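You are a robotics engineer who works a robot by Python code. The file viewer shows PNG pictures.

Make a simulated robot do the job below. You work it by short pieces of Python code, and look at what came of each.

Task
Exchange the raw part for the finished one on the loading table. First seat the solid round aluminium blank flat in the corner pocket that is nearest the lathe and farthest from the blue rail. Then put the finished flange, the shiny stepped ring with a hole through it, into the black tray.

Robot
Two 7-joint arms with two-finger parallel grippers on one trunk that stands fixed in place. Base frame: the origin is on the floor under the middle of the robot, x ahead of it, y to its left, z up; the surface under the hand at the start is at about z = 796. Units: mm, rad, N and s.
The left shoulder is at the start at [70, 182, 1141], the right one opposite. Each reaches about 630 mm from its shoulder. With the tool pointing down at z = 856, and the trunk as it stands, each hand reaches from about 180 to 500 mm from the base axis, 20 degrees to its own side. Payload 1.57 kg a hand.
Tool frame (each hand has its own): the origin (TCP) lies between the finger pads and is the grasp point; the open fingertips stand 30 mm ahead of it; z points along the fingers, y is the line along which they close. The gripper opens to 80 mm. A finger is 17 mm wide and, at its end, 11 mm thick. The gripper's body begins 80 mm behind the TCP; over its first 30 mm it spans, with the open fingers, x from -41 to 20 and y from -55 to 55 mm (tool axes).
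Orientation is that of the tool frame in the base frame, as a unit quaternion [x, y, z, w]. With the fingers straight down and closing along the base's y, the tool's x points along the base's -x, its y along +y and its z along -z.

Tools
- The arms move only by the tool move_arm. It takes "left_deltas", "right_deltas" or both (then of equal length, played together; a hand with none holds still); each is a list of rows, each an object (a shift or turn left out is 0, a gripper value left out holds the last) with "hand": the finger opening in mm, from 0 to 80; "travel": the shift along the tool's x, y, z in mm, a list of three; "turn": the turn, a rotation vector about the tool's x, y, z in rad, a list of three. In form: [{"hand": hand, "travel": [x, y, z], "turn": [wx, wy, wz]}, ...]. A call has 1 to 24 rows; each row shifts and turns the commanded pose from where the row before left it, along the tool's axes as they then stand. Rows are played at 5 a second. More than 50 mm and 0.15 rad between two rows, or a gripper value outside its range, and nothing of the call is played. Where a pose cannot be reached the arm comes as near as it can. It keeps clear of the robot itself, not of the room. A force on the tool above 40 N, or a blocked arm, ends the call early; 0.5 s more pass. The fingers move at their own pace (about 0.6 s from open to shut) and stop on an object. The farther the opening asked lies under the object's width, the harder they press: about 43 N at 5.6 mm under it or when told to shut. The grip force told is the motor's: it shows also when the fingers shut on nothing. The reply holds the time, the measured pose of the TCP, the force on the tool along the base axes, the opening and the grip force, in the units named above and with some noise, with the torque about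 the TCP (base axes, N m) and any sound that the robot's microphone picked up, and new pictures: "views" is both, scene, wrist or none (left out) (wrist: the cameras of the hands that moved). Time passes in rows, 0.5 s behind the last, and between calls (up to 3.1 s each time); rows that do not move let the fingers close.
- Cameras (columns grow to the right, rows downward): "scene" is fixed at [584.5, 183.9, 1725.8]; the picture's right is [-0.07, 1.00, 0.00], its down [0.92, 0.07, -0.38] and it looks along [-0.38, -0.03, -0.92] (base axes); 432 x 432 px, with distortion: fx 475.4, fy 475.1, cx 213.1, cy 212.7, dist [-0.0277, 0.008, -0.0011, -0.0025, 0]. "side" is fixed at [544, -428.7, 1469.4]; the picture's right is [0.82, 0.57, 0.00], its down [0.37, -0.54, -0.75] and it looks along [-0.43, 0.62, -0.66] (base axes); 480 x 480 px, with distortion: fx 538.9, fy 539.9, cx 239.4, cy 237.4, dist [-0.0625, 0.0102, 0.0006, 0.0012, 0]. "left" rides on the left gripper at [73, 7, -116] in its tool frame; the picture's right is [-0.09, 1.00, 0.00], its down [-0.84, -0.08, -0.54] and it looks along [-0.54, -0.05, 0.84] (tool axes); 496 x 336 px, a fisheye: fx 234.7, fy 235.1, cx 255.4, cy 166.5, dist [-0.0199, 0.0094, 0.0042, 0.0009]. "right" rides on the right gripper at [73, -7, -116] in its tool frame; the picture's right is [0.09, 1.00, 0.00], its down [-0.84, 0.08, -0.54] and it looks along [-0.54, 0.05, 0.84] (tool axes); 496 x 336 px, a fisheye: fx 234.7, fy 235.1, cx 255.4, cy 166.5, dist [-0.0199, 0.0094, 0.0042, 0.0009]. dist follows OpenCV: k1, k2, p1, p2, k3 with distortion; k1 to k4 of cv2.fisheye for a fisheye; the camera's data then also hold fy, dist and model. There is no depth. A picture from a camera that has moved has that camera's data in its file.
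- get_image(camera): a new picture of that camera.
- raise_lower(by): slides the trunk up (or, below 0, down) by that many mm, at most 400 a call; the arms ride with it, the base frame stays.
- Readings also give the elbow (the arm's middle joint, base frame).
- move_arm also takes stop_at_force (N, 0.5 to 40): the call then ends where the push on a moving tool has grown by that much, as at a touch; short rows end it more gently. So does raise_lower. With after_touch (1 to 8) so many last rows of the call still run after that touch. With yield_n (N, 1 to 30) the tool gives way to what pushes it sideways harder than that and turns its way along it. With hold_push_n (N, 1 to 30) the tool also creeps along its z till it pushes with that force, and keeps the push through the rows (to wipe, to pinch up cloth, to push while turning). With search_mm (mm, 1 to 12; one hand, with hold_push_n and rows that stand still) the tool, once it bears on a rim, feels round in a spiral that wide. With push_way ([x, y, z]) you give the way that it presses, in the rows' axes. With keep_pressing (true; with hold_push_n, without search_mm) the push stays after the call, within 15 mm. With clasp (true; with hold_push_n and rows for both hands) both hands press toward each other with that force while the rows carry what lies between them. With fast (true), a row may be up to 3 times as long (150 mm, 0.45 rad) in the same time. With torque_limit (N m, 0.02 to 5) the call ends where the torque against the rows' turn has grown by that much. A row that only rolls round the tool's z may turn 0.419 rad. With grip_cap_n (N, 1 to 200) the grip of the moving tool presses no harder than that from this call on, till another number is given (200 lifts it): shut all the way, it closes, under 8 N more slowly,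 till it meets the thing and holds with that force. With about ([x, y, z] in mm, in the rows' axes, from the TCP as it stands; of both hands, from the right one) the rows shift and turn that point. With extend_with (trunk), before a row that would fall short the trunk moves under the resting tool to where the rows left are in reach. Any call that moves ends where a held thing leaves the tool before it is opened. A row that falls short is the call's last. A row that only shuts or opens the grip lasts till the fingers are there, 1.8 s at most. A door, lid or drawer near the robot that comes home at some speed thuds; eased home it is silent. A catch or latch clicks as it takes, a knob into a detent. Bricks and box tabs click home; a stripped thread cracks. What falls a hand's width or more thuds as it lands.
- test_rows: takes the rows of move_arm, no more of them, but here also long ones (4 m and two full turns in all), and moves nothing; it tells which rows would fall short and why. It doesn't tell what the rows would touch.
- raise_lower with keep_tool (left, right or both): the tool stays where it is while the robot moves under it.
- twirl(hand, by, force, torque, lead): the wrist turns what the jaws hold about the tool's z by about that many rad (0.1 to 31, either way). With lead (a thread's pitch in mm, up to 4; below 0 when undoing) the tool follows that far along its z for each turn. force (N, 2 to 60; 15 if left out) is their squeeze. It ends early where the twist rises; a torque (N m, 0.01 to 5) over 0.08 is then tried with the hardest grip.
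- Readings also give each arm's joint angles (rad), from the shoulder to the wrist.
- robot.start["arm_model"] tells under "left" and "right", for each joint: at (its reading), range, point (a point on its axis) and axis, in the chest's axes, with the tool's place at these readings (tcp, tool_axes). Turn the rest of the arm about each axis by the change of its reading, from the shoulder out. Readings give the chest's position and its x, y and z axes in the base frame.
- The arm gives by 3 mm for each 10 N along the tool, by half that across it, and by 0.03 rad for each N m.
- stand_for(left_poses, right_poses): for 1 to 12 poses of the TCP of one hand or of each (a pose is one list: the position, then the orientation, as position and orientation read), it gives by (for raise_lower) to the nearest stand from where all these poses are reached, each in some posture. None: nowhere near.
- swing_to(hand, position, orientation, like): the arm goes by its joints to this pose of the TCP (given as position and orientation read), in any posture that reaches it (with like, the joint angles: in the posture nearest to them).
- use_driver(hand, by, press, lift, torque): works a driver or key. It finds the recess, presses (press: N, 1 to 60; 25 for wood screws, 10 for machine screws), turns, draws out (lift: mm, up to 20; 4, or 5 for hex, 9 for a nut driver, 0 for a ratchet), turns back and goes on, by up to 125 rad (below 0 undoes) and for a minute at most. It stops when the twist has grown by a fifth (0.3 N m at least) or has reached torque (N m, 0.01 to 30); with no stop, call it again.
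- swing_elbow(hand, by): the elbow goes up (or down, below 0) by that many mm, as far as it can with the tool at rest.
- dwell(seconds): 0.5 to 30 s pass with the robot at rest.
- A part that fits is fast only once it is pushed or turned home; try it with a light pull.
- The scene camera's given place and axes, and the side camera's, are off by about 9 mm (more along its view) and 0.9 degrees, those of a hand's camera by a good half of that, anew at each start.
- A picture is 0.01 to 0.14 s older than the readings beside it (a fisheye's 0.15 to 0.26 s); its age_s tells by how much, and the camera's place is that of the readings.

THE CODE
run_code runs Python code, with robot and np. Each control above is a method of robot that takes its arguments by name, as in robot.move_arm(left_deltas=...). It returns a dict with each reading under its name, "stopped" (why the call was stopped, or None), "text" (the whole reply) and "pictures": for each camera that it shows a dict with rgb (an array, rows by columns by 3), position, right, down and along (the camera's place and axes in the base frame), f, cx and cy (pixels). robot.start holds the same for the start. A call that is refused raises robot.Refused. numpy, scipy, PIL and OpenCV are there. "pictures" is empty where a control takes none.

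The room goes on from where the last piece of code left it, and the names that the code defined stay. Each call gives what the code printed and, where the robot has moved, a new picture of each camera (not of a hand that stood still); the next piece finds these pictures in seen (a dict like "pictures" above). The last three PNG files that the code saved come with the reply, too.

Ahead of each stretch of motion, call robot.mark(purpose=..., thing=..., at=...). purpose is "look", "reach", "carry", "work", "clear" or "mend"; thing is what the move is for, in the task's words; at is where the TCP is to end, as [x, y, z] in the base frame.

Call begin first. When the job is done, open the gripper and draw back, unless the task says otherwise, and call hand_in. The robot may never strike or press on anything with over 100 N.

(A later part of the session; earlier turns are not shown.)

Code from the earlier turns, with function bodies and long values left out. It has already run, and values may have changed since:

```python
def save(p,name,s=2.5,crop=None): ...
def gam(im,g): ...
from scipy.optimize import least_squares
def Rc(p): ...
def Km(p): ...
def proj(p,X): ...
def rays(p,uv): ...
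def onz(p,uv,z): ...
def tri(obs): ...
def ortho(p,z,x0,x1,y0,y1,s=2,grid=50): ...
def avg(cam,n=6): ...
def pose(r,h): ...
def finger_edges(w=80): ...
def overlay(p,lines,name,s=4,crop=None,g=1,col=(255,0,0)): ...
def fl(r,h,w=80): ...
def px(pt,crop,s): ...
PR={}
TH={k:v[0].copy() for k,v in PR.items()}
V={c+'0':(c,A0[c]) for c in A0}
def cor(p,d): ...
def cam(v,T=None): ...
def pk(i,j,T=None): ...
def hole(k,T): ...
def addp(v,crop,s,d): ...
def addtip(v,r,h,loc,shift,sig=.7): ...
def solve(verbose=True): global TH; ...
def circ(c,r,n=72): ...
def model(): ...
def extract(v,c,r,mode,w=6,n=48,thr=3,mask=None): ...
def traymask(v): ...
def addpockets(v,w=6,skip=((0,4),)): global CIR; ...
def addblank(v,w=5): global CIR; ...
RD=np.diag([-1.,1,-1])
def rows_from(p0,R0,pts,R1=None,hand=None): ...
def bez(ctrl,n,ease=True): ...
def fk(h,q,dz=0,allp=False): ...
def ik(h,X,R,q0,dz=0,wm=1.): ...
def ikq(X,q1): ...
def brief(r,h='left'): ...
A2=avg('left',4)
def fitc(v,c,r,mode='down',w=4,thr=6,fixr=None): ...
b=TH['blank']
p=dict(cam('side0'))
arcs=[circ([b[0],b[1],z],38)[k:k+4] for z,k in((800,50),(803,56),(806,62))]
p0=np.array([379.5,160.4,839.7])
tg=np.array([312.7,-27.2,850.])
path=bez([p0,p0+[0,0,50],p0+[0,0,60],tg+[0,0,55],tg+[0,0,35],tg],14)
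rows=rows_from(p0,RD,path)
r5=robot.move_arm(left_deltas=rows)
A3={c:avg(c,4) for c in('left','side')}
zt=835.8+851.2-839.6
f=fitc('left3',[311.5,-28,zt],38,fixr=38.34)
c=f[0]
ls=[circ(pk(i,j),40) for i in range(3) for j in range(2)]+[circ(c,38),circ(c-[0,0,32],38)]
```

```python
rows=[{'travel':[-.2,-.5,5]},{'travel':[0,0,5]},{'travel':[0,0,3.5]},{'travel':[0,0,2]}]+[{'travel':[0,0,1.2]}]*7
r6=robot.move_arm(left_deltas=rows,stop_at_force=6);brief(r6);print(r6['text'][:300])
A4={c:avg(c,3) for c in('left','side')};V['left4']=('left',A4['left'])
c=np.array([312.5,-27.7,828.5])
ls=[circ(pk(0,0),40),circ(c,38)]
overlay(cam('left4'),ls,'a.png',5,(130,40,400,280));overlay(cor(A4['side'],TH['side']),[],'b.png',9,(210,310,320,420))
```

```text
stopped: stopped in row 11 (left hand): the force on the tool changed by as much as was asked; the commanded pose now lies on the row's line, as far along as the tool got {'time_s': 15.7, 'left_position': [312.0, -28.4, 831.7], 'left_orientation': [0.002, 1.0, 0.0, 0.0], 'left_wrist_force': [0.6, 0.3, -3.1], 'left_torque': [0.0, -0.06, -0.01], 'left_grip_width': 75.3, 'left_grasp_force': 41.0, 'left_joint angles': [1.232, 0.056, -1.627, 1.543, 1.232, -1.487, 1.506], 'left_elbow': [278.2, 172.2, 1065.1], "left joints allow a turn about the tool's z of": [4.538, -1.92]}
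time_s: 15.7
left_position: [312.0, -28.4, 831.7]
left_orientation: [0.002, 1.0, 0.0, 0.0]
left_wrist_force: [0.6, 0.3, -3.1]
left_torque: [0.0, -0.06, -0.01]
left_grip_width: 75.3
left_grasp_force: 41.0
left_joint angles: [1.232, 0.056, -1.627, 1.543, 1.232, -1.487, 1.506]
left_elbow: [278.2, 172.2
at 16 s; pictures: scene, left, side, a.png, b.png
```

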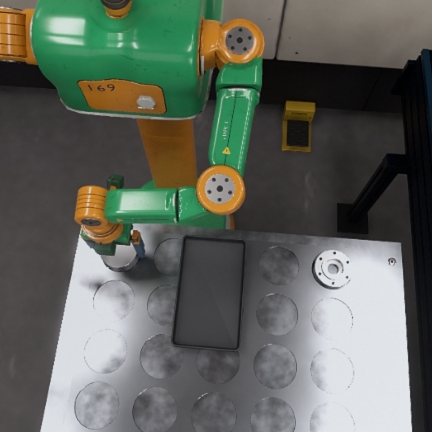

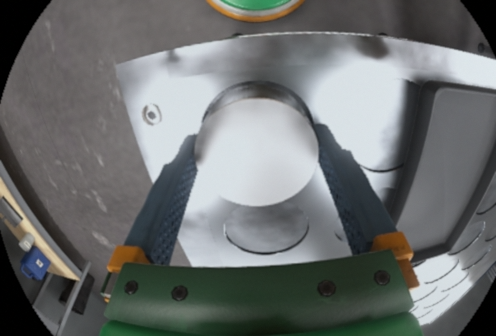

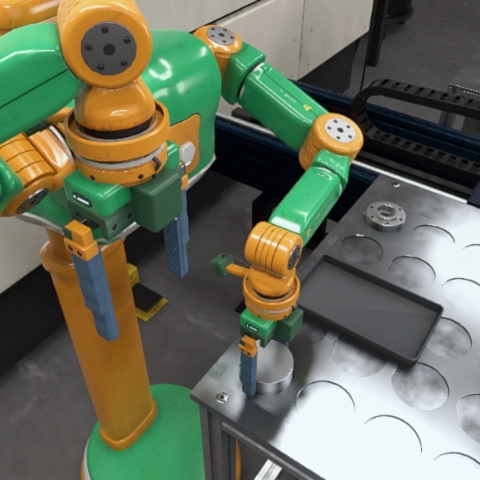

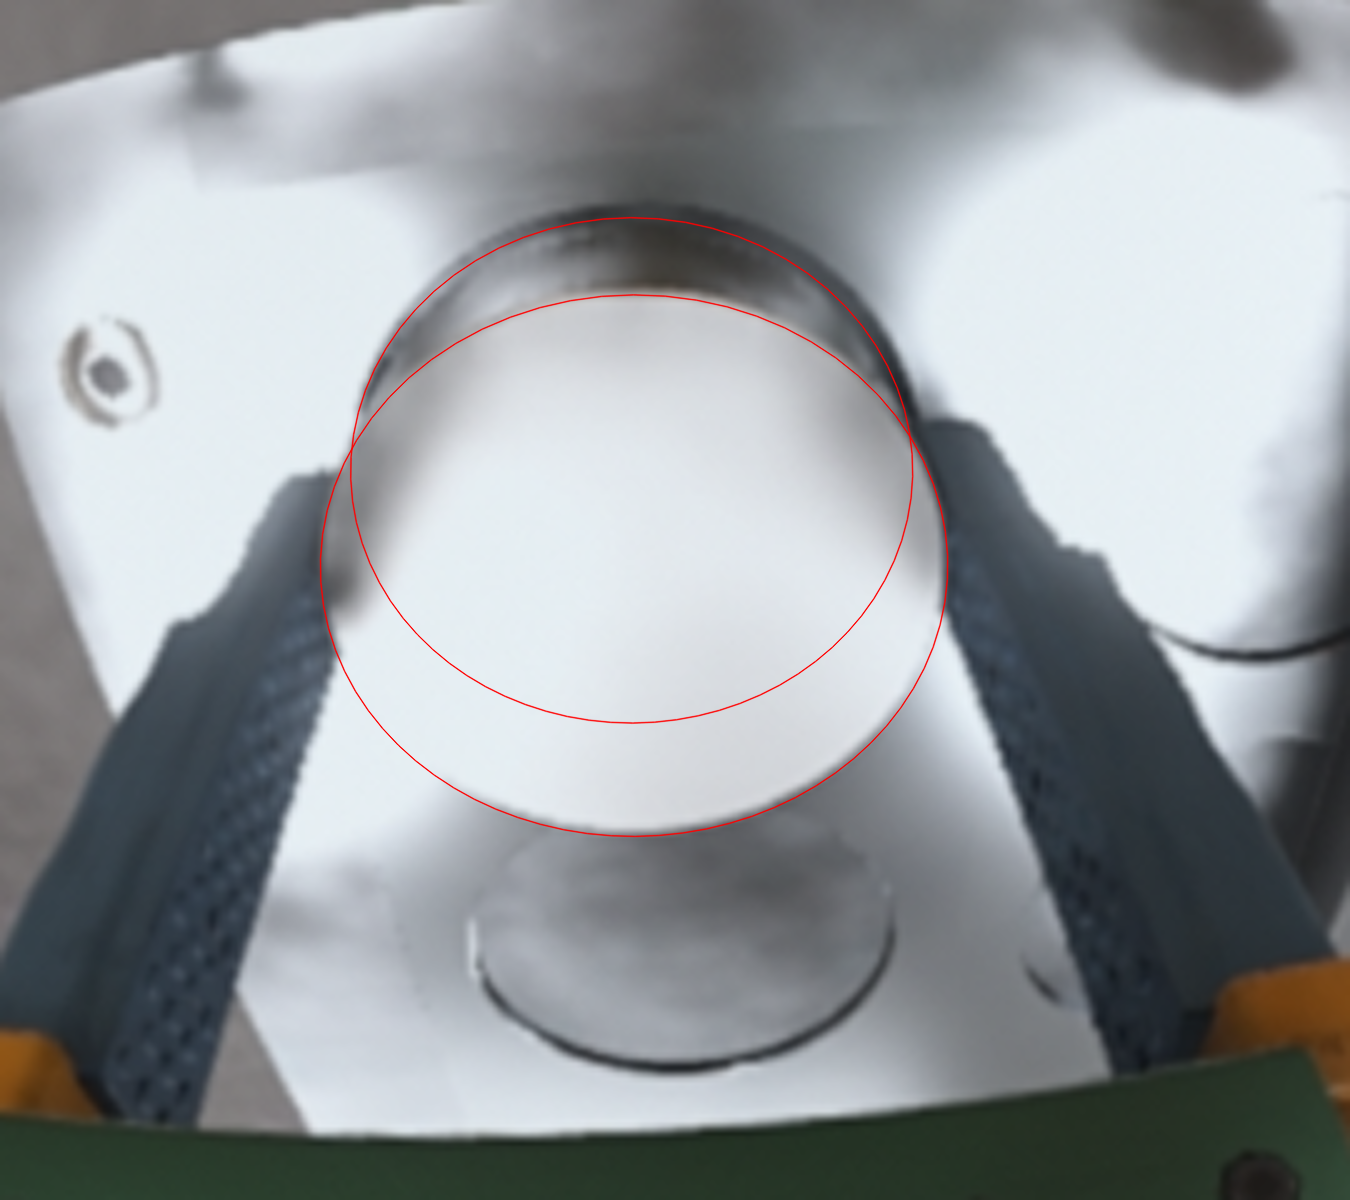

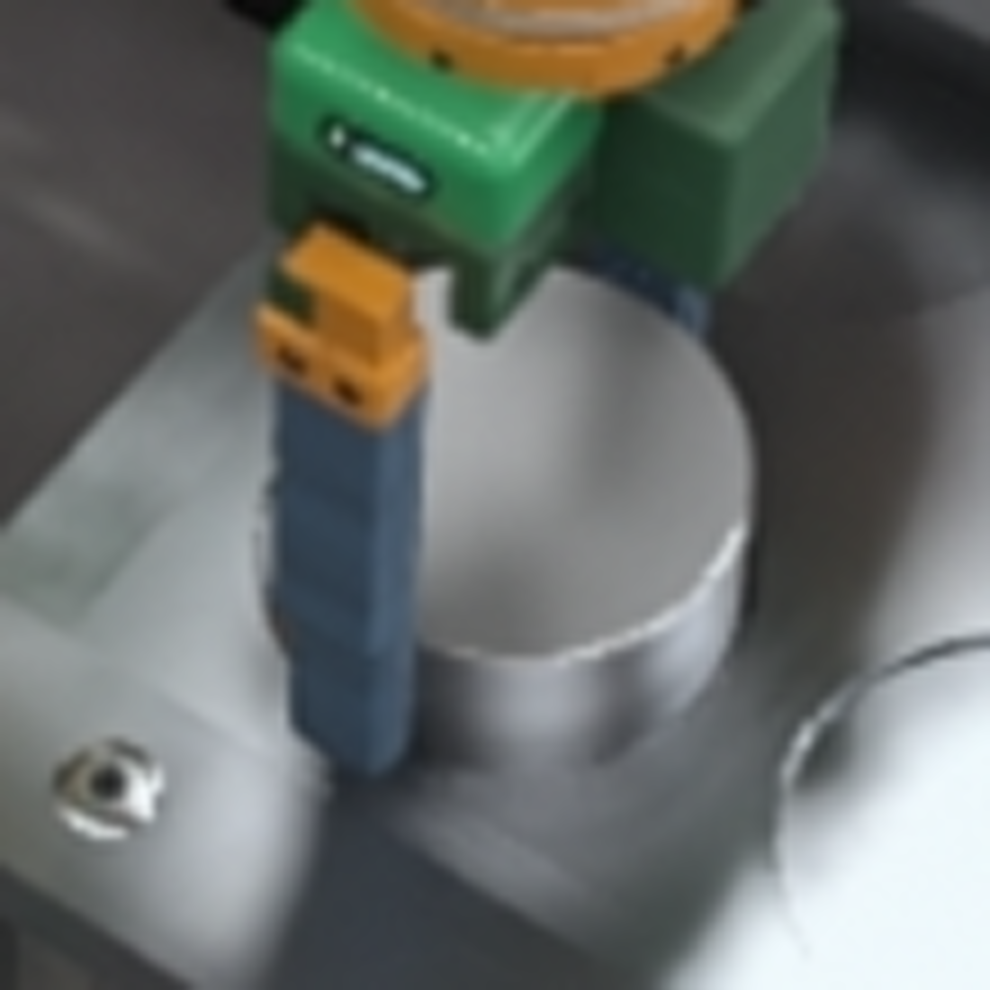

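```python
robot.mark(purpose="clear",thing="aluminium blank",at=[312,-28,870])
r7=robot.move_arm(left_deltas=[{'hand':80}]);brief(r7)
p0=np.array(r7['left_position']);tg=np.array([312.1,400.4,868.])
up=p0+[0,0,28]
path=np.vstack([[p0+[0,0,10]],[up],bez([up,up+[0,0,30],up+[0,0,45],tg+[0,0,45],tg+[0,0,25],tg],16)]);print(np.round(path))
rows=rows_from(p0,RD,path);tr=robot.test_rows(left_deltas=rows)['text'];print(tr)
if 'every row' in tr and r7['left_grip_width']>79:
    robot.mark(purpose="reach",thing="finished flange",at=[312.1,400.4,833])
    r8=robot.move_arm(left_deltas=rows);brief(r8)
```

```text
stopped: None {'time_s': 16.0, 'left_position': [311.7, -28.4, 831.6], 'left_orientation': [0.002, 1.0, 0.0, 0.0], 'left_wrist_force': [-0.5, -0.5, 0.6], 'left_mean force': [0.0, 0.25, -0.66], 'left_torque': [-0.01, -0.02, -0.01], 'left_grip_width': 80.0, 'left_grasp_force': 0.0, 'left_joint angles': [1.23, 0.054, -1.627, 1.538, 1.232, -1.487, 1.504], 'left_elbow': [278.2, 172.2, 1065.1], "left joints allow a turn about the tool's z of": [4.538, -1.92]}
[[312. -28. 842.]
 [312. -28. 860.]
 [312. -27. 870.]
 [312. -14. 880.]
 [312.   8. 887.]
 [312.  36. 892.]
 [312.  69. 895.]
 [312. 105. 898.]
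 [312. 144. 900.]
 [312. 185. 900.]
 [312. 225. 901.]
 [312. 264. 900.]
 [312. 301. 899.]
 [312. 334. 896.]
 [312. 362. 892.]
 [312. 384. 887.]
 [312. 398. 878.]
 [312. 400. 868.]]
every row is in reach
stopped: None {'time_s': 20.1, 'left_position': [312.2, 402.3, 868.8], 'left_orientation': [0.002, 1.0, -0.003, -0.003], 'left_wrist_force': [-0.3, -0.2, -0.5], 'left_torque': [0.01, 0.01, -0.03], 'left_grip_width': 80.0, 'left_grasp_force': 0.1, 'left_joint angles': [1.185, 1.463, -1.424, 1.552, 1.536, -1.333, 0.086], 'left_elbow': [113.7, 395.9, 1126.7], "left joints allow a turn about the tool's z of": [2.967, -2.793]}
at 20 s; pictures: scene, left, side
```

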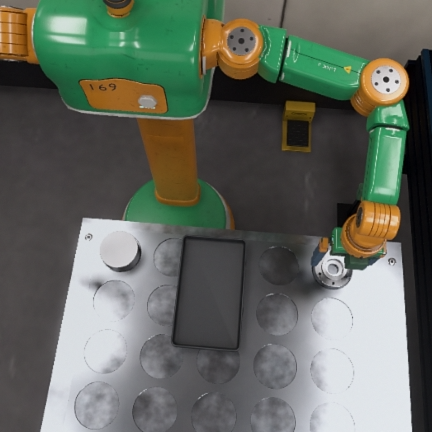

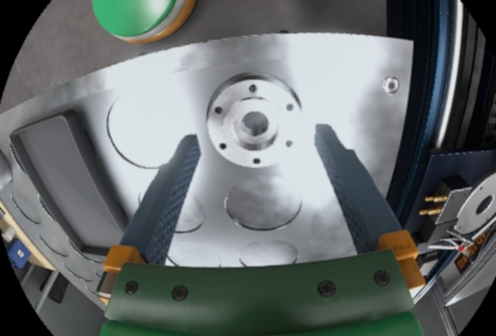

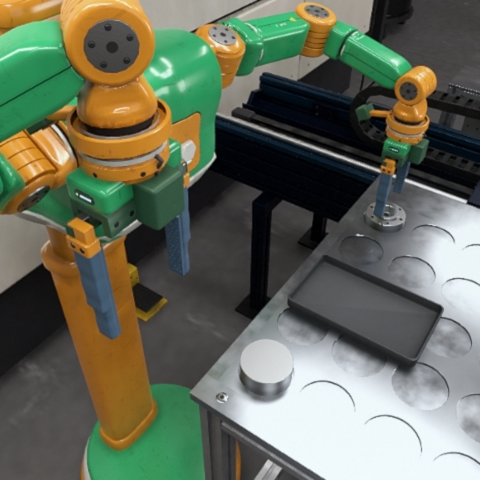

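```python
A5={c:avg(c,4) for c in('left','side','scene')}
for c in A5:V[c+'5']=(c,A5[c])
PR['v_left5']=PR['v_left3'];addpockets('left5',3,((0,4),(0,0)));solve(False);print(TH['grid'],TH['v_left5'],A5['left']['position'],TH['flange'])
for v in('side5','scene5'):print(v,fitc(v,[312,-28.5,827.8],38,w=3))
f=TH['flange'];ls=[circ(f[:3],37.5),circ(pk(0,4),40)]+[circ(hole(k,TH),3) for k in range(6)]
overlay(cam('left5'),ls+fl(r8,'left'),'a.png',7,(170,55,345,190))
overlay(cam('side5'),[],'b.png',9,(210,310,320,420))
```

```text
[312.78  -27.832  97.166 106.868   0.001 800.211  39.886] [ 1.497 -1.034  0.9   -0.001  0.004  0.002] [239.3 408.2 985.7] [312.319 400.074 816.136  31.312  -0.054  37.5  ]
side5 (array([312.948, -28.907,  37.888]), 64, np.float64(0.37603971647010714))
scene5 (array([313.988, -27.366,  36.48 ]), 35, np.float64(0.34307462331302907))
at 20 s; pictures: a.png, b.png
```

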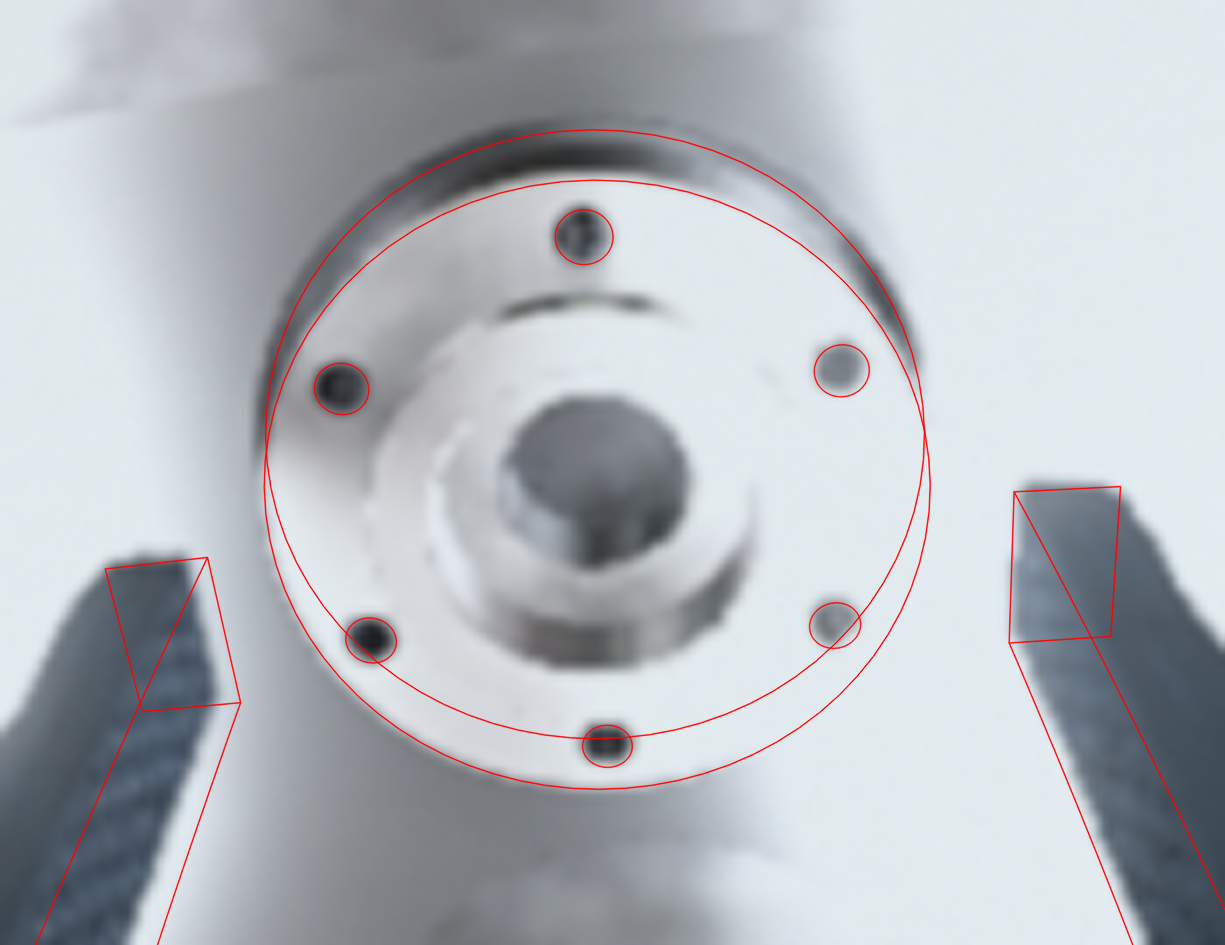

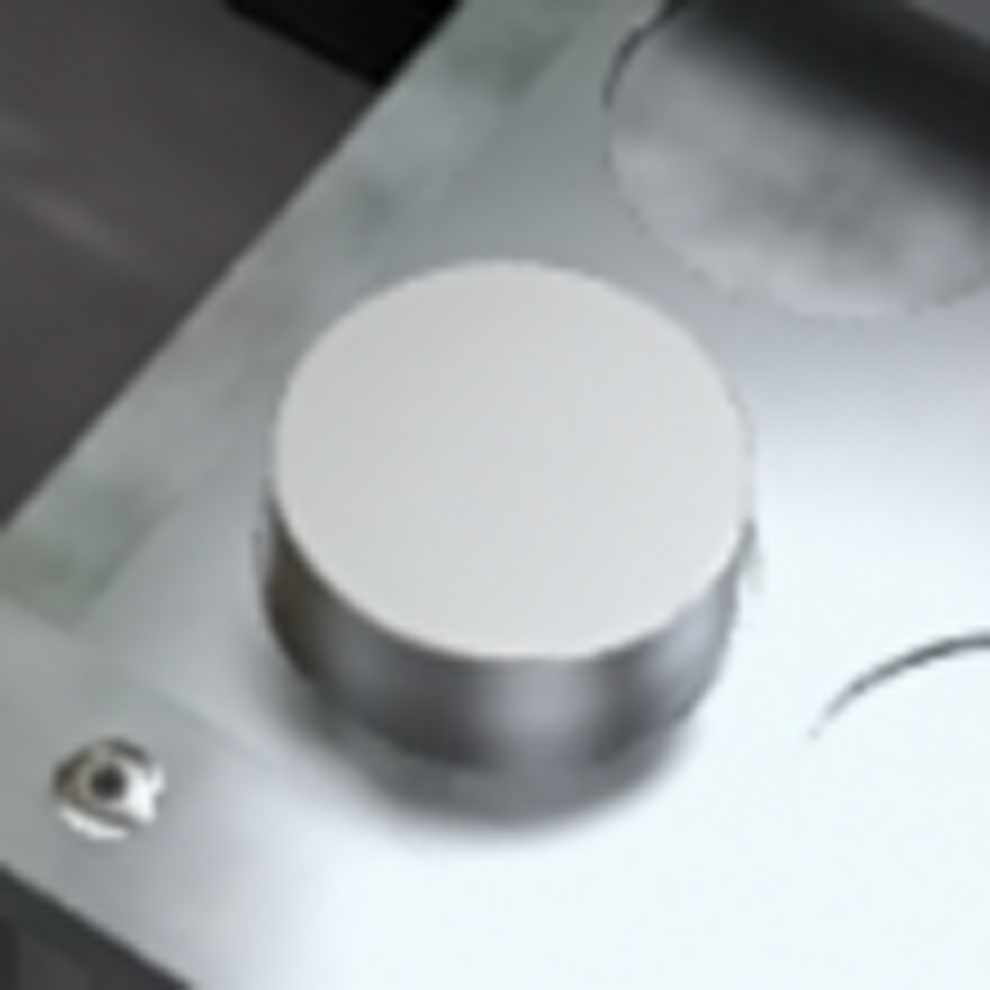

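```python
robot.mark(purpose="reach",thing="finished flange",at=[312.2,400.4,833.5])
rows=[{'travel':[0,-1.2,8]},{'travel':[0,-.5,9]},{'travel':[0,0,10]},{'travel':[0,0,7.5]}]
r9=robot.move_arm(left_deltas=rows,stop_at_force=6);brief(r9)
if not r9['stopped']:
    r10=robot.move_arm(left_deltas=[{'hand':65}]);brief(r10)
```

```text
stopped: None {'time_s': 22.4, 'left_position': [312.6, 401.0, 835.7], 'left_orientation': [0.002, 1.0, -0.002, -0.002], 'left_wrist_force': [-0.3, 0.4, -0.5], 'left_torque': [-0.04, 0.0, -0.03], 'left_grip_width': 80.0, 'left_grasp_force': 0.1, 'left_joint angles': [1.1, 1.408, -1.466, 1.491, 1.524, -1.208, 0.082], 'left_elbow': [120.2, 394.5, 1117.0], "left joints allow a turn about the tool's z of": [2.967, -2.793]}
stopped: None {'time_s': 22.9, 'left_position': [312.7, 400.7, 835.4], 'left_orientation': [0.002, 1.0, -0.002, -0.002], 'left_wrist_force': [0.5, 0.9, 0.4], 'left_mean force': [0.25, -0.22, 0.1], 'left_torque': [-0.05, -0.02, -0.03], 'left_grip_width': 75.3, 'left_grasp_force': 42.5, 'left_joint angles': [1.1, 1.407, -1.466, 1.489, 1.524, -1.208, 0.084], 'left_elbow': [120.2, 394.5, 1117.0], "left joints allow a turn about the tool's z of": [2.967, -2.793]}
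at 23 s; pictures: scene, left, side
```

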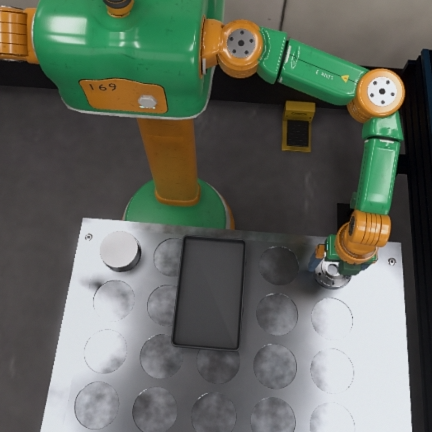

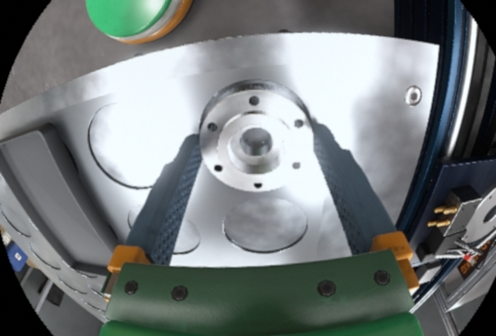

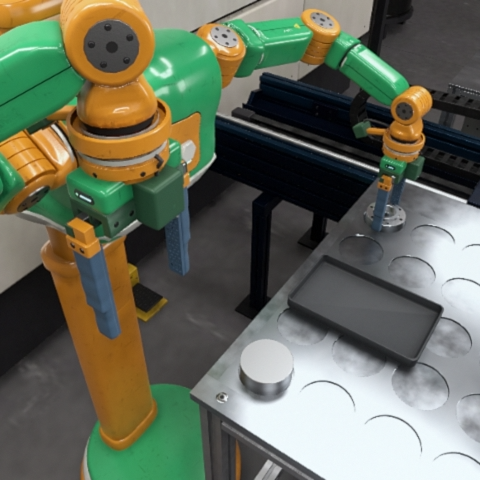

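```python
p0=np.array(r10['left_position']);up=p0+[0,0,14];tg=np.array([379,160,866.])
path=np.vstack([[p0+[0,0,5]],[up],bez([up,up+[0,0,35],up+[0,0,55],tg+[0,0,45],tg+[0,0,28],tg],13),[tg-[0,0,8]],[tg-[0,0,13]]]);print(np.round(path))
rows=rows_from(p0,RD,path);tr=robot.test_rows(left_deltas=rows)['text'];print(tr)
if 'every row' in tr:
    robot.mark(purpose="carry",thing="finished flange",at=[379,160,843])
    r11=robot.move_arm(left_deltas=rows);brief(r11)
    if not r11['stopped'] and r11['left_grip_width']>73:
        r12=robot.move_arm(left_deltas=[{'travel':[0,0,3.5]},{'travel':[0,0,2.5]}]+[{'travel':[0,0,1.2]}]*9,stop_at_force=5);brief(r12)
```

```text
[[313. 401. 840.]
 [313. 401. 849.]
 [313. 400. 858.]
 [314. 395. 872.]
 [319. 379. 883.]
 [325. 356. 890.]
 [333. 328. 895.]
 [341. 299. 898.]
 [349. 268. 899.]
 [357. 239. 899.]
 [365. 211. 897.]
 [371. 187. 893.]
 [377. 169. 886.]
 [379. 161. 875.]
 [379. 160. 866.]
 [379. 160. 858.]
 [379. 160. 853.]]
every row is in reach
stopped: None {'time_s': 27.2, 'left_position': [379.1, 159.5, 850.8], 'left_orientation': [0.002, 1.0, -0.002, -0.003], 'left_wrist_force': [-0.2, -0.7, -1.3], 'left_torque': [-0.01, -0.02, -0.01], 'left_grip_width': 75.3, 'left_grasp_force': 42.9, 'left_joint angles': [1.278, 0.717, -1.511, 1.656, 1.34, -1.456, 0.942], 'left_elbow': [243.2, 309.5, 1089.7], "left joints allow a turn about the tool's z of": [3.84, -2.094]}
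stopped: stopped in row 9 (left hand): the force on the tool changed by as much as was asked; the commanded pose now lies on the row's line, as far along as the tool got {'time_s': 29.4, 'left_position': [379.1, 158.1, 842.0], 'left_orientation': [0.002, 1.0, -0.002, -0.003], 'left_wrist_force': [0.5, -0.1, -2.2], 'left_torque': [0.0, -0.05, 0.02], 'left_grip_width': 75.3, 'left_grasp_force': 43.1, 'left_joint angles': [1.257, 0.709, -1.518, 1.639, 1.323, -1.435, 0.937], 'left_elbow': [243.0, 307.3, 1088.1], "left joints allow a turn about the tool's z of": [3.84, -2.094]}
at 29 s; pictures: scene, left, side
```

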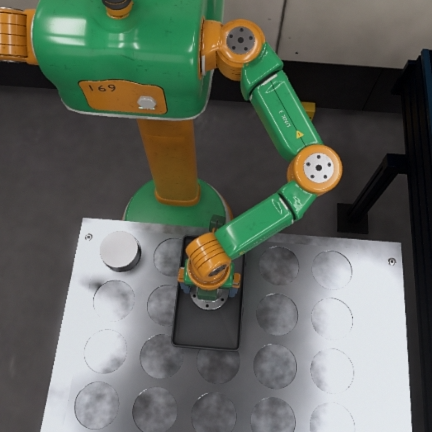

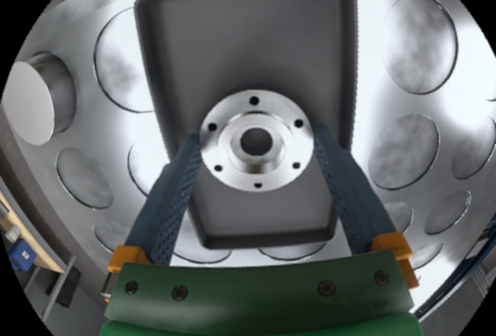

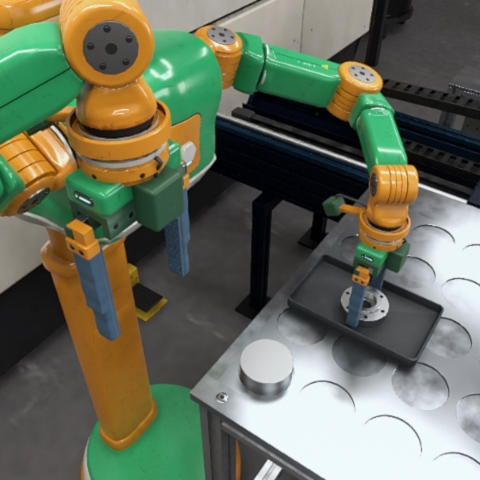

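```python
tg=np.array([350,200,1000.])
robot.mark(purpose="clear",thing="finished flange",at=tg.tolist())
r13=robot.move_arm(left_deltas=[{'hand':80}]);brief(r13)
p0=np.array(r13['left_position']);up=p0+[0,0,26]
path=np.vstack([[p0+[0,0,10]],[up],bez([up,up+[0,0,70],tg],6)])
if r13['left_grip_width']>79:
    r14=robot.move_arm(left_deltas=rows_from(p0,RD,path));brief(r14)
A6={c:avg(c,3) for c in('left','side','scene')}
save(A6['side'],'a.png',4,(180,150,480,480));save(A6['left'],'b.png',3)
```

```text
stopped: None {'time_s': 30.0, 'left_position': [379.0, 158.1, 841.8], 'left_orientation': [0.002, 1.0, -0.002, -0.003], 'left_wrist_force': [-0.7, 0.7, 0.0], 'left_mean force': [-0.15, 0.1, -0.72], 'left_torque': [-0.03, -0.05, -0.02], 'left_grip_width': 80.1, 'left_grasp_force': 0.2, 'left_joint angles': [1.255, 0.707, -1.518, 1.634, 1.323, -1.435, 0.935], 'left_elbow': [243.0, 307.3, 1088.1], "left joints allow a turn about the tool's z of": [3.84, -2.094]}
stopped: None {'time_s': 32.0, 'left_position': [350.0, 201.7, 1002.6], 'left_orientation': [0.002, 1.0, -0.003, -0.002], 'left_wrist_force': [1.1, -0.2, 0.2], 'left_torque': [0.0, 0.05, 0.01], 'left_grip_width': 80.1, 'left_grasp_force': 0.0, 'left_joint angles': [1.623, 0.941, -1.323, 1.859, 1.688, -1.836, 0.935], 'left_elbow': [217.0, 345.8, 1157.5], "left joints allow a turn about the tool's z of": [3.84, -2.094]}
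at 32 s; pictures: scene, left, side, a.png, b.png
```

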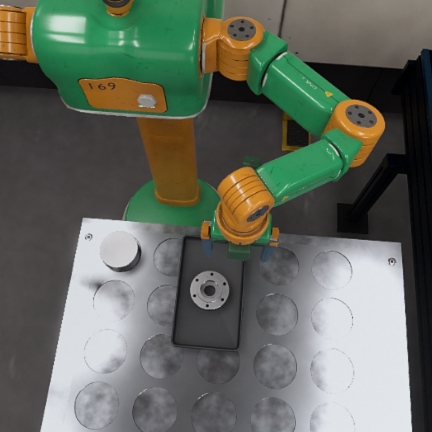

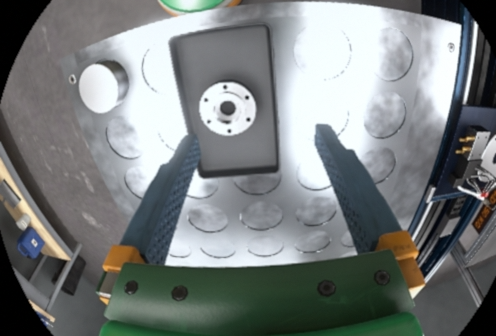

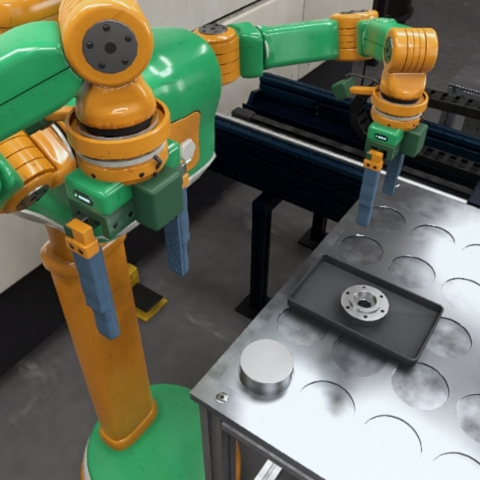

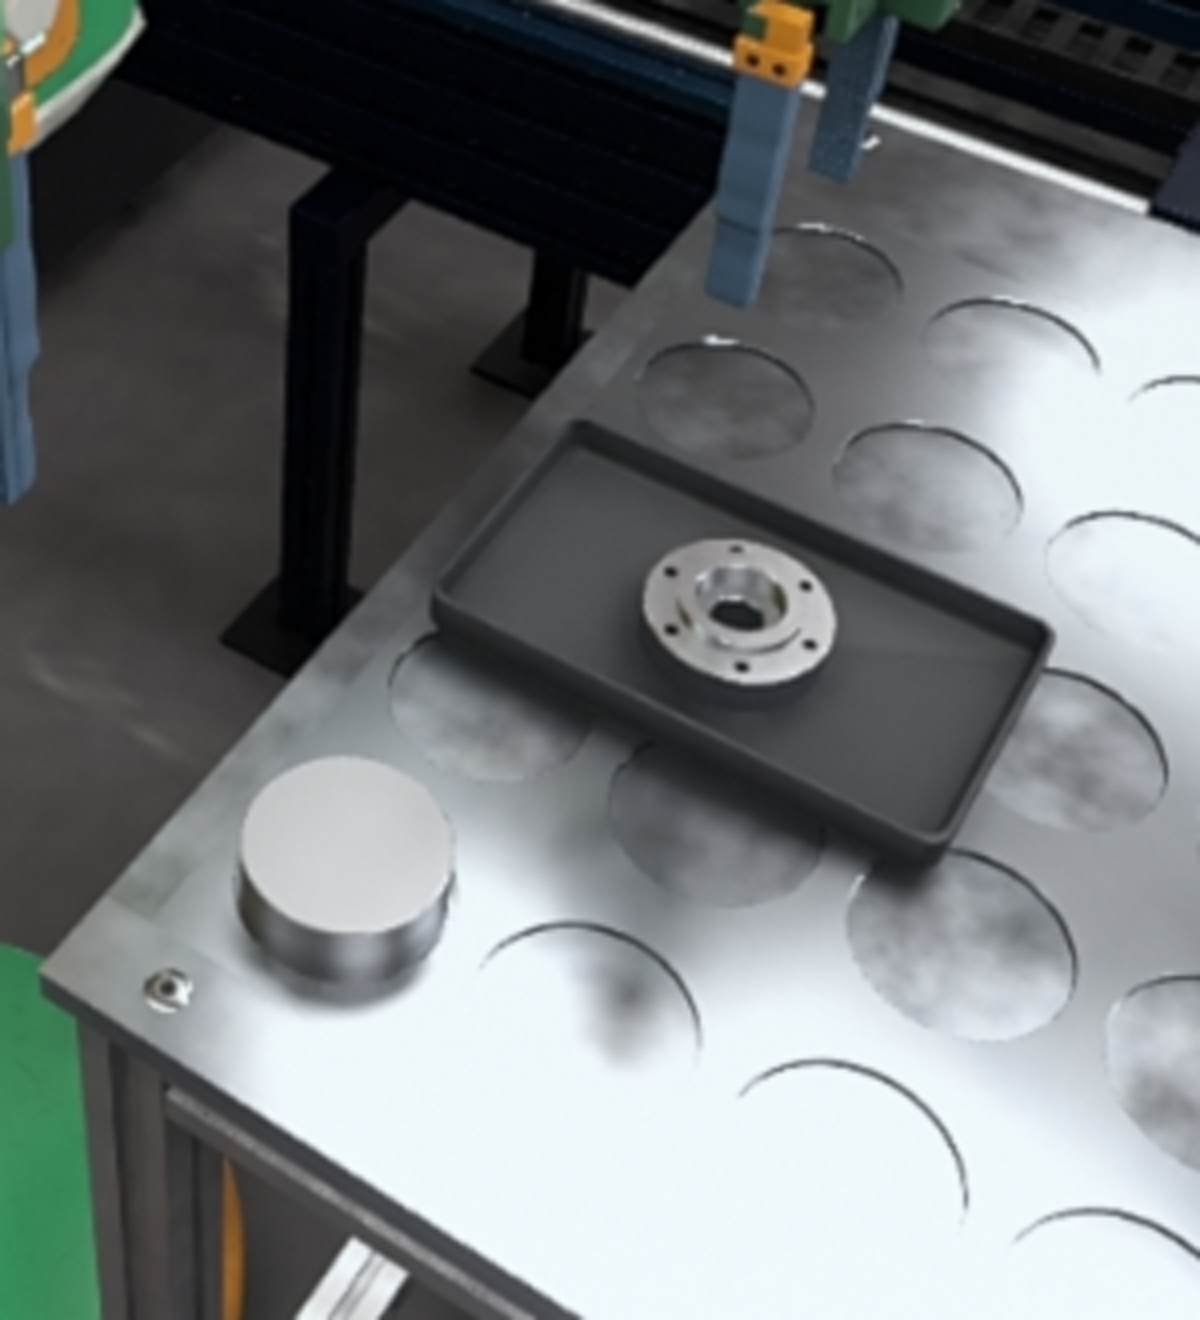

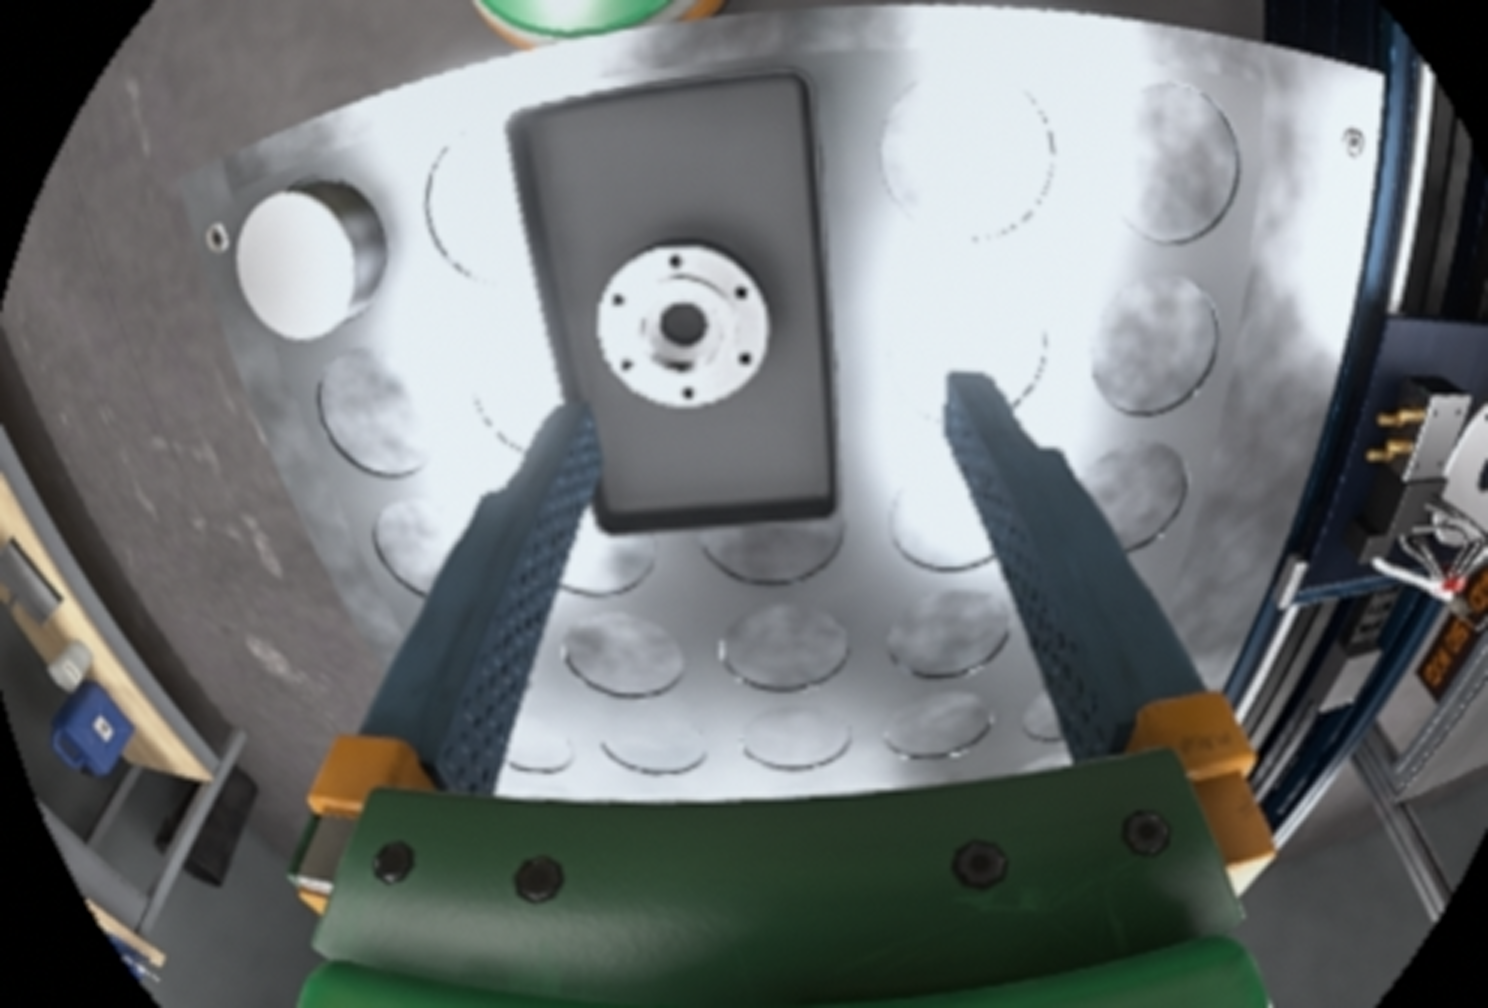

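Request:
hand_in()

```text
Handed in.
```

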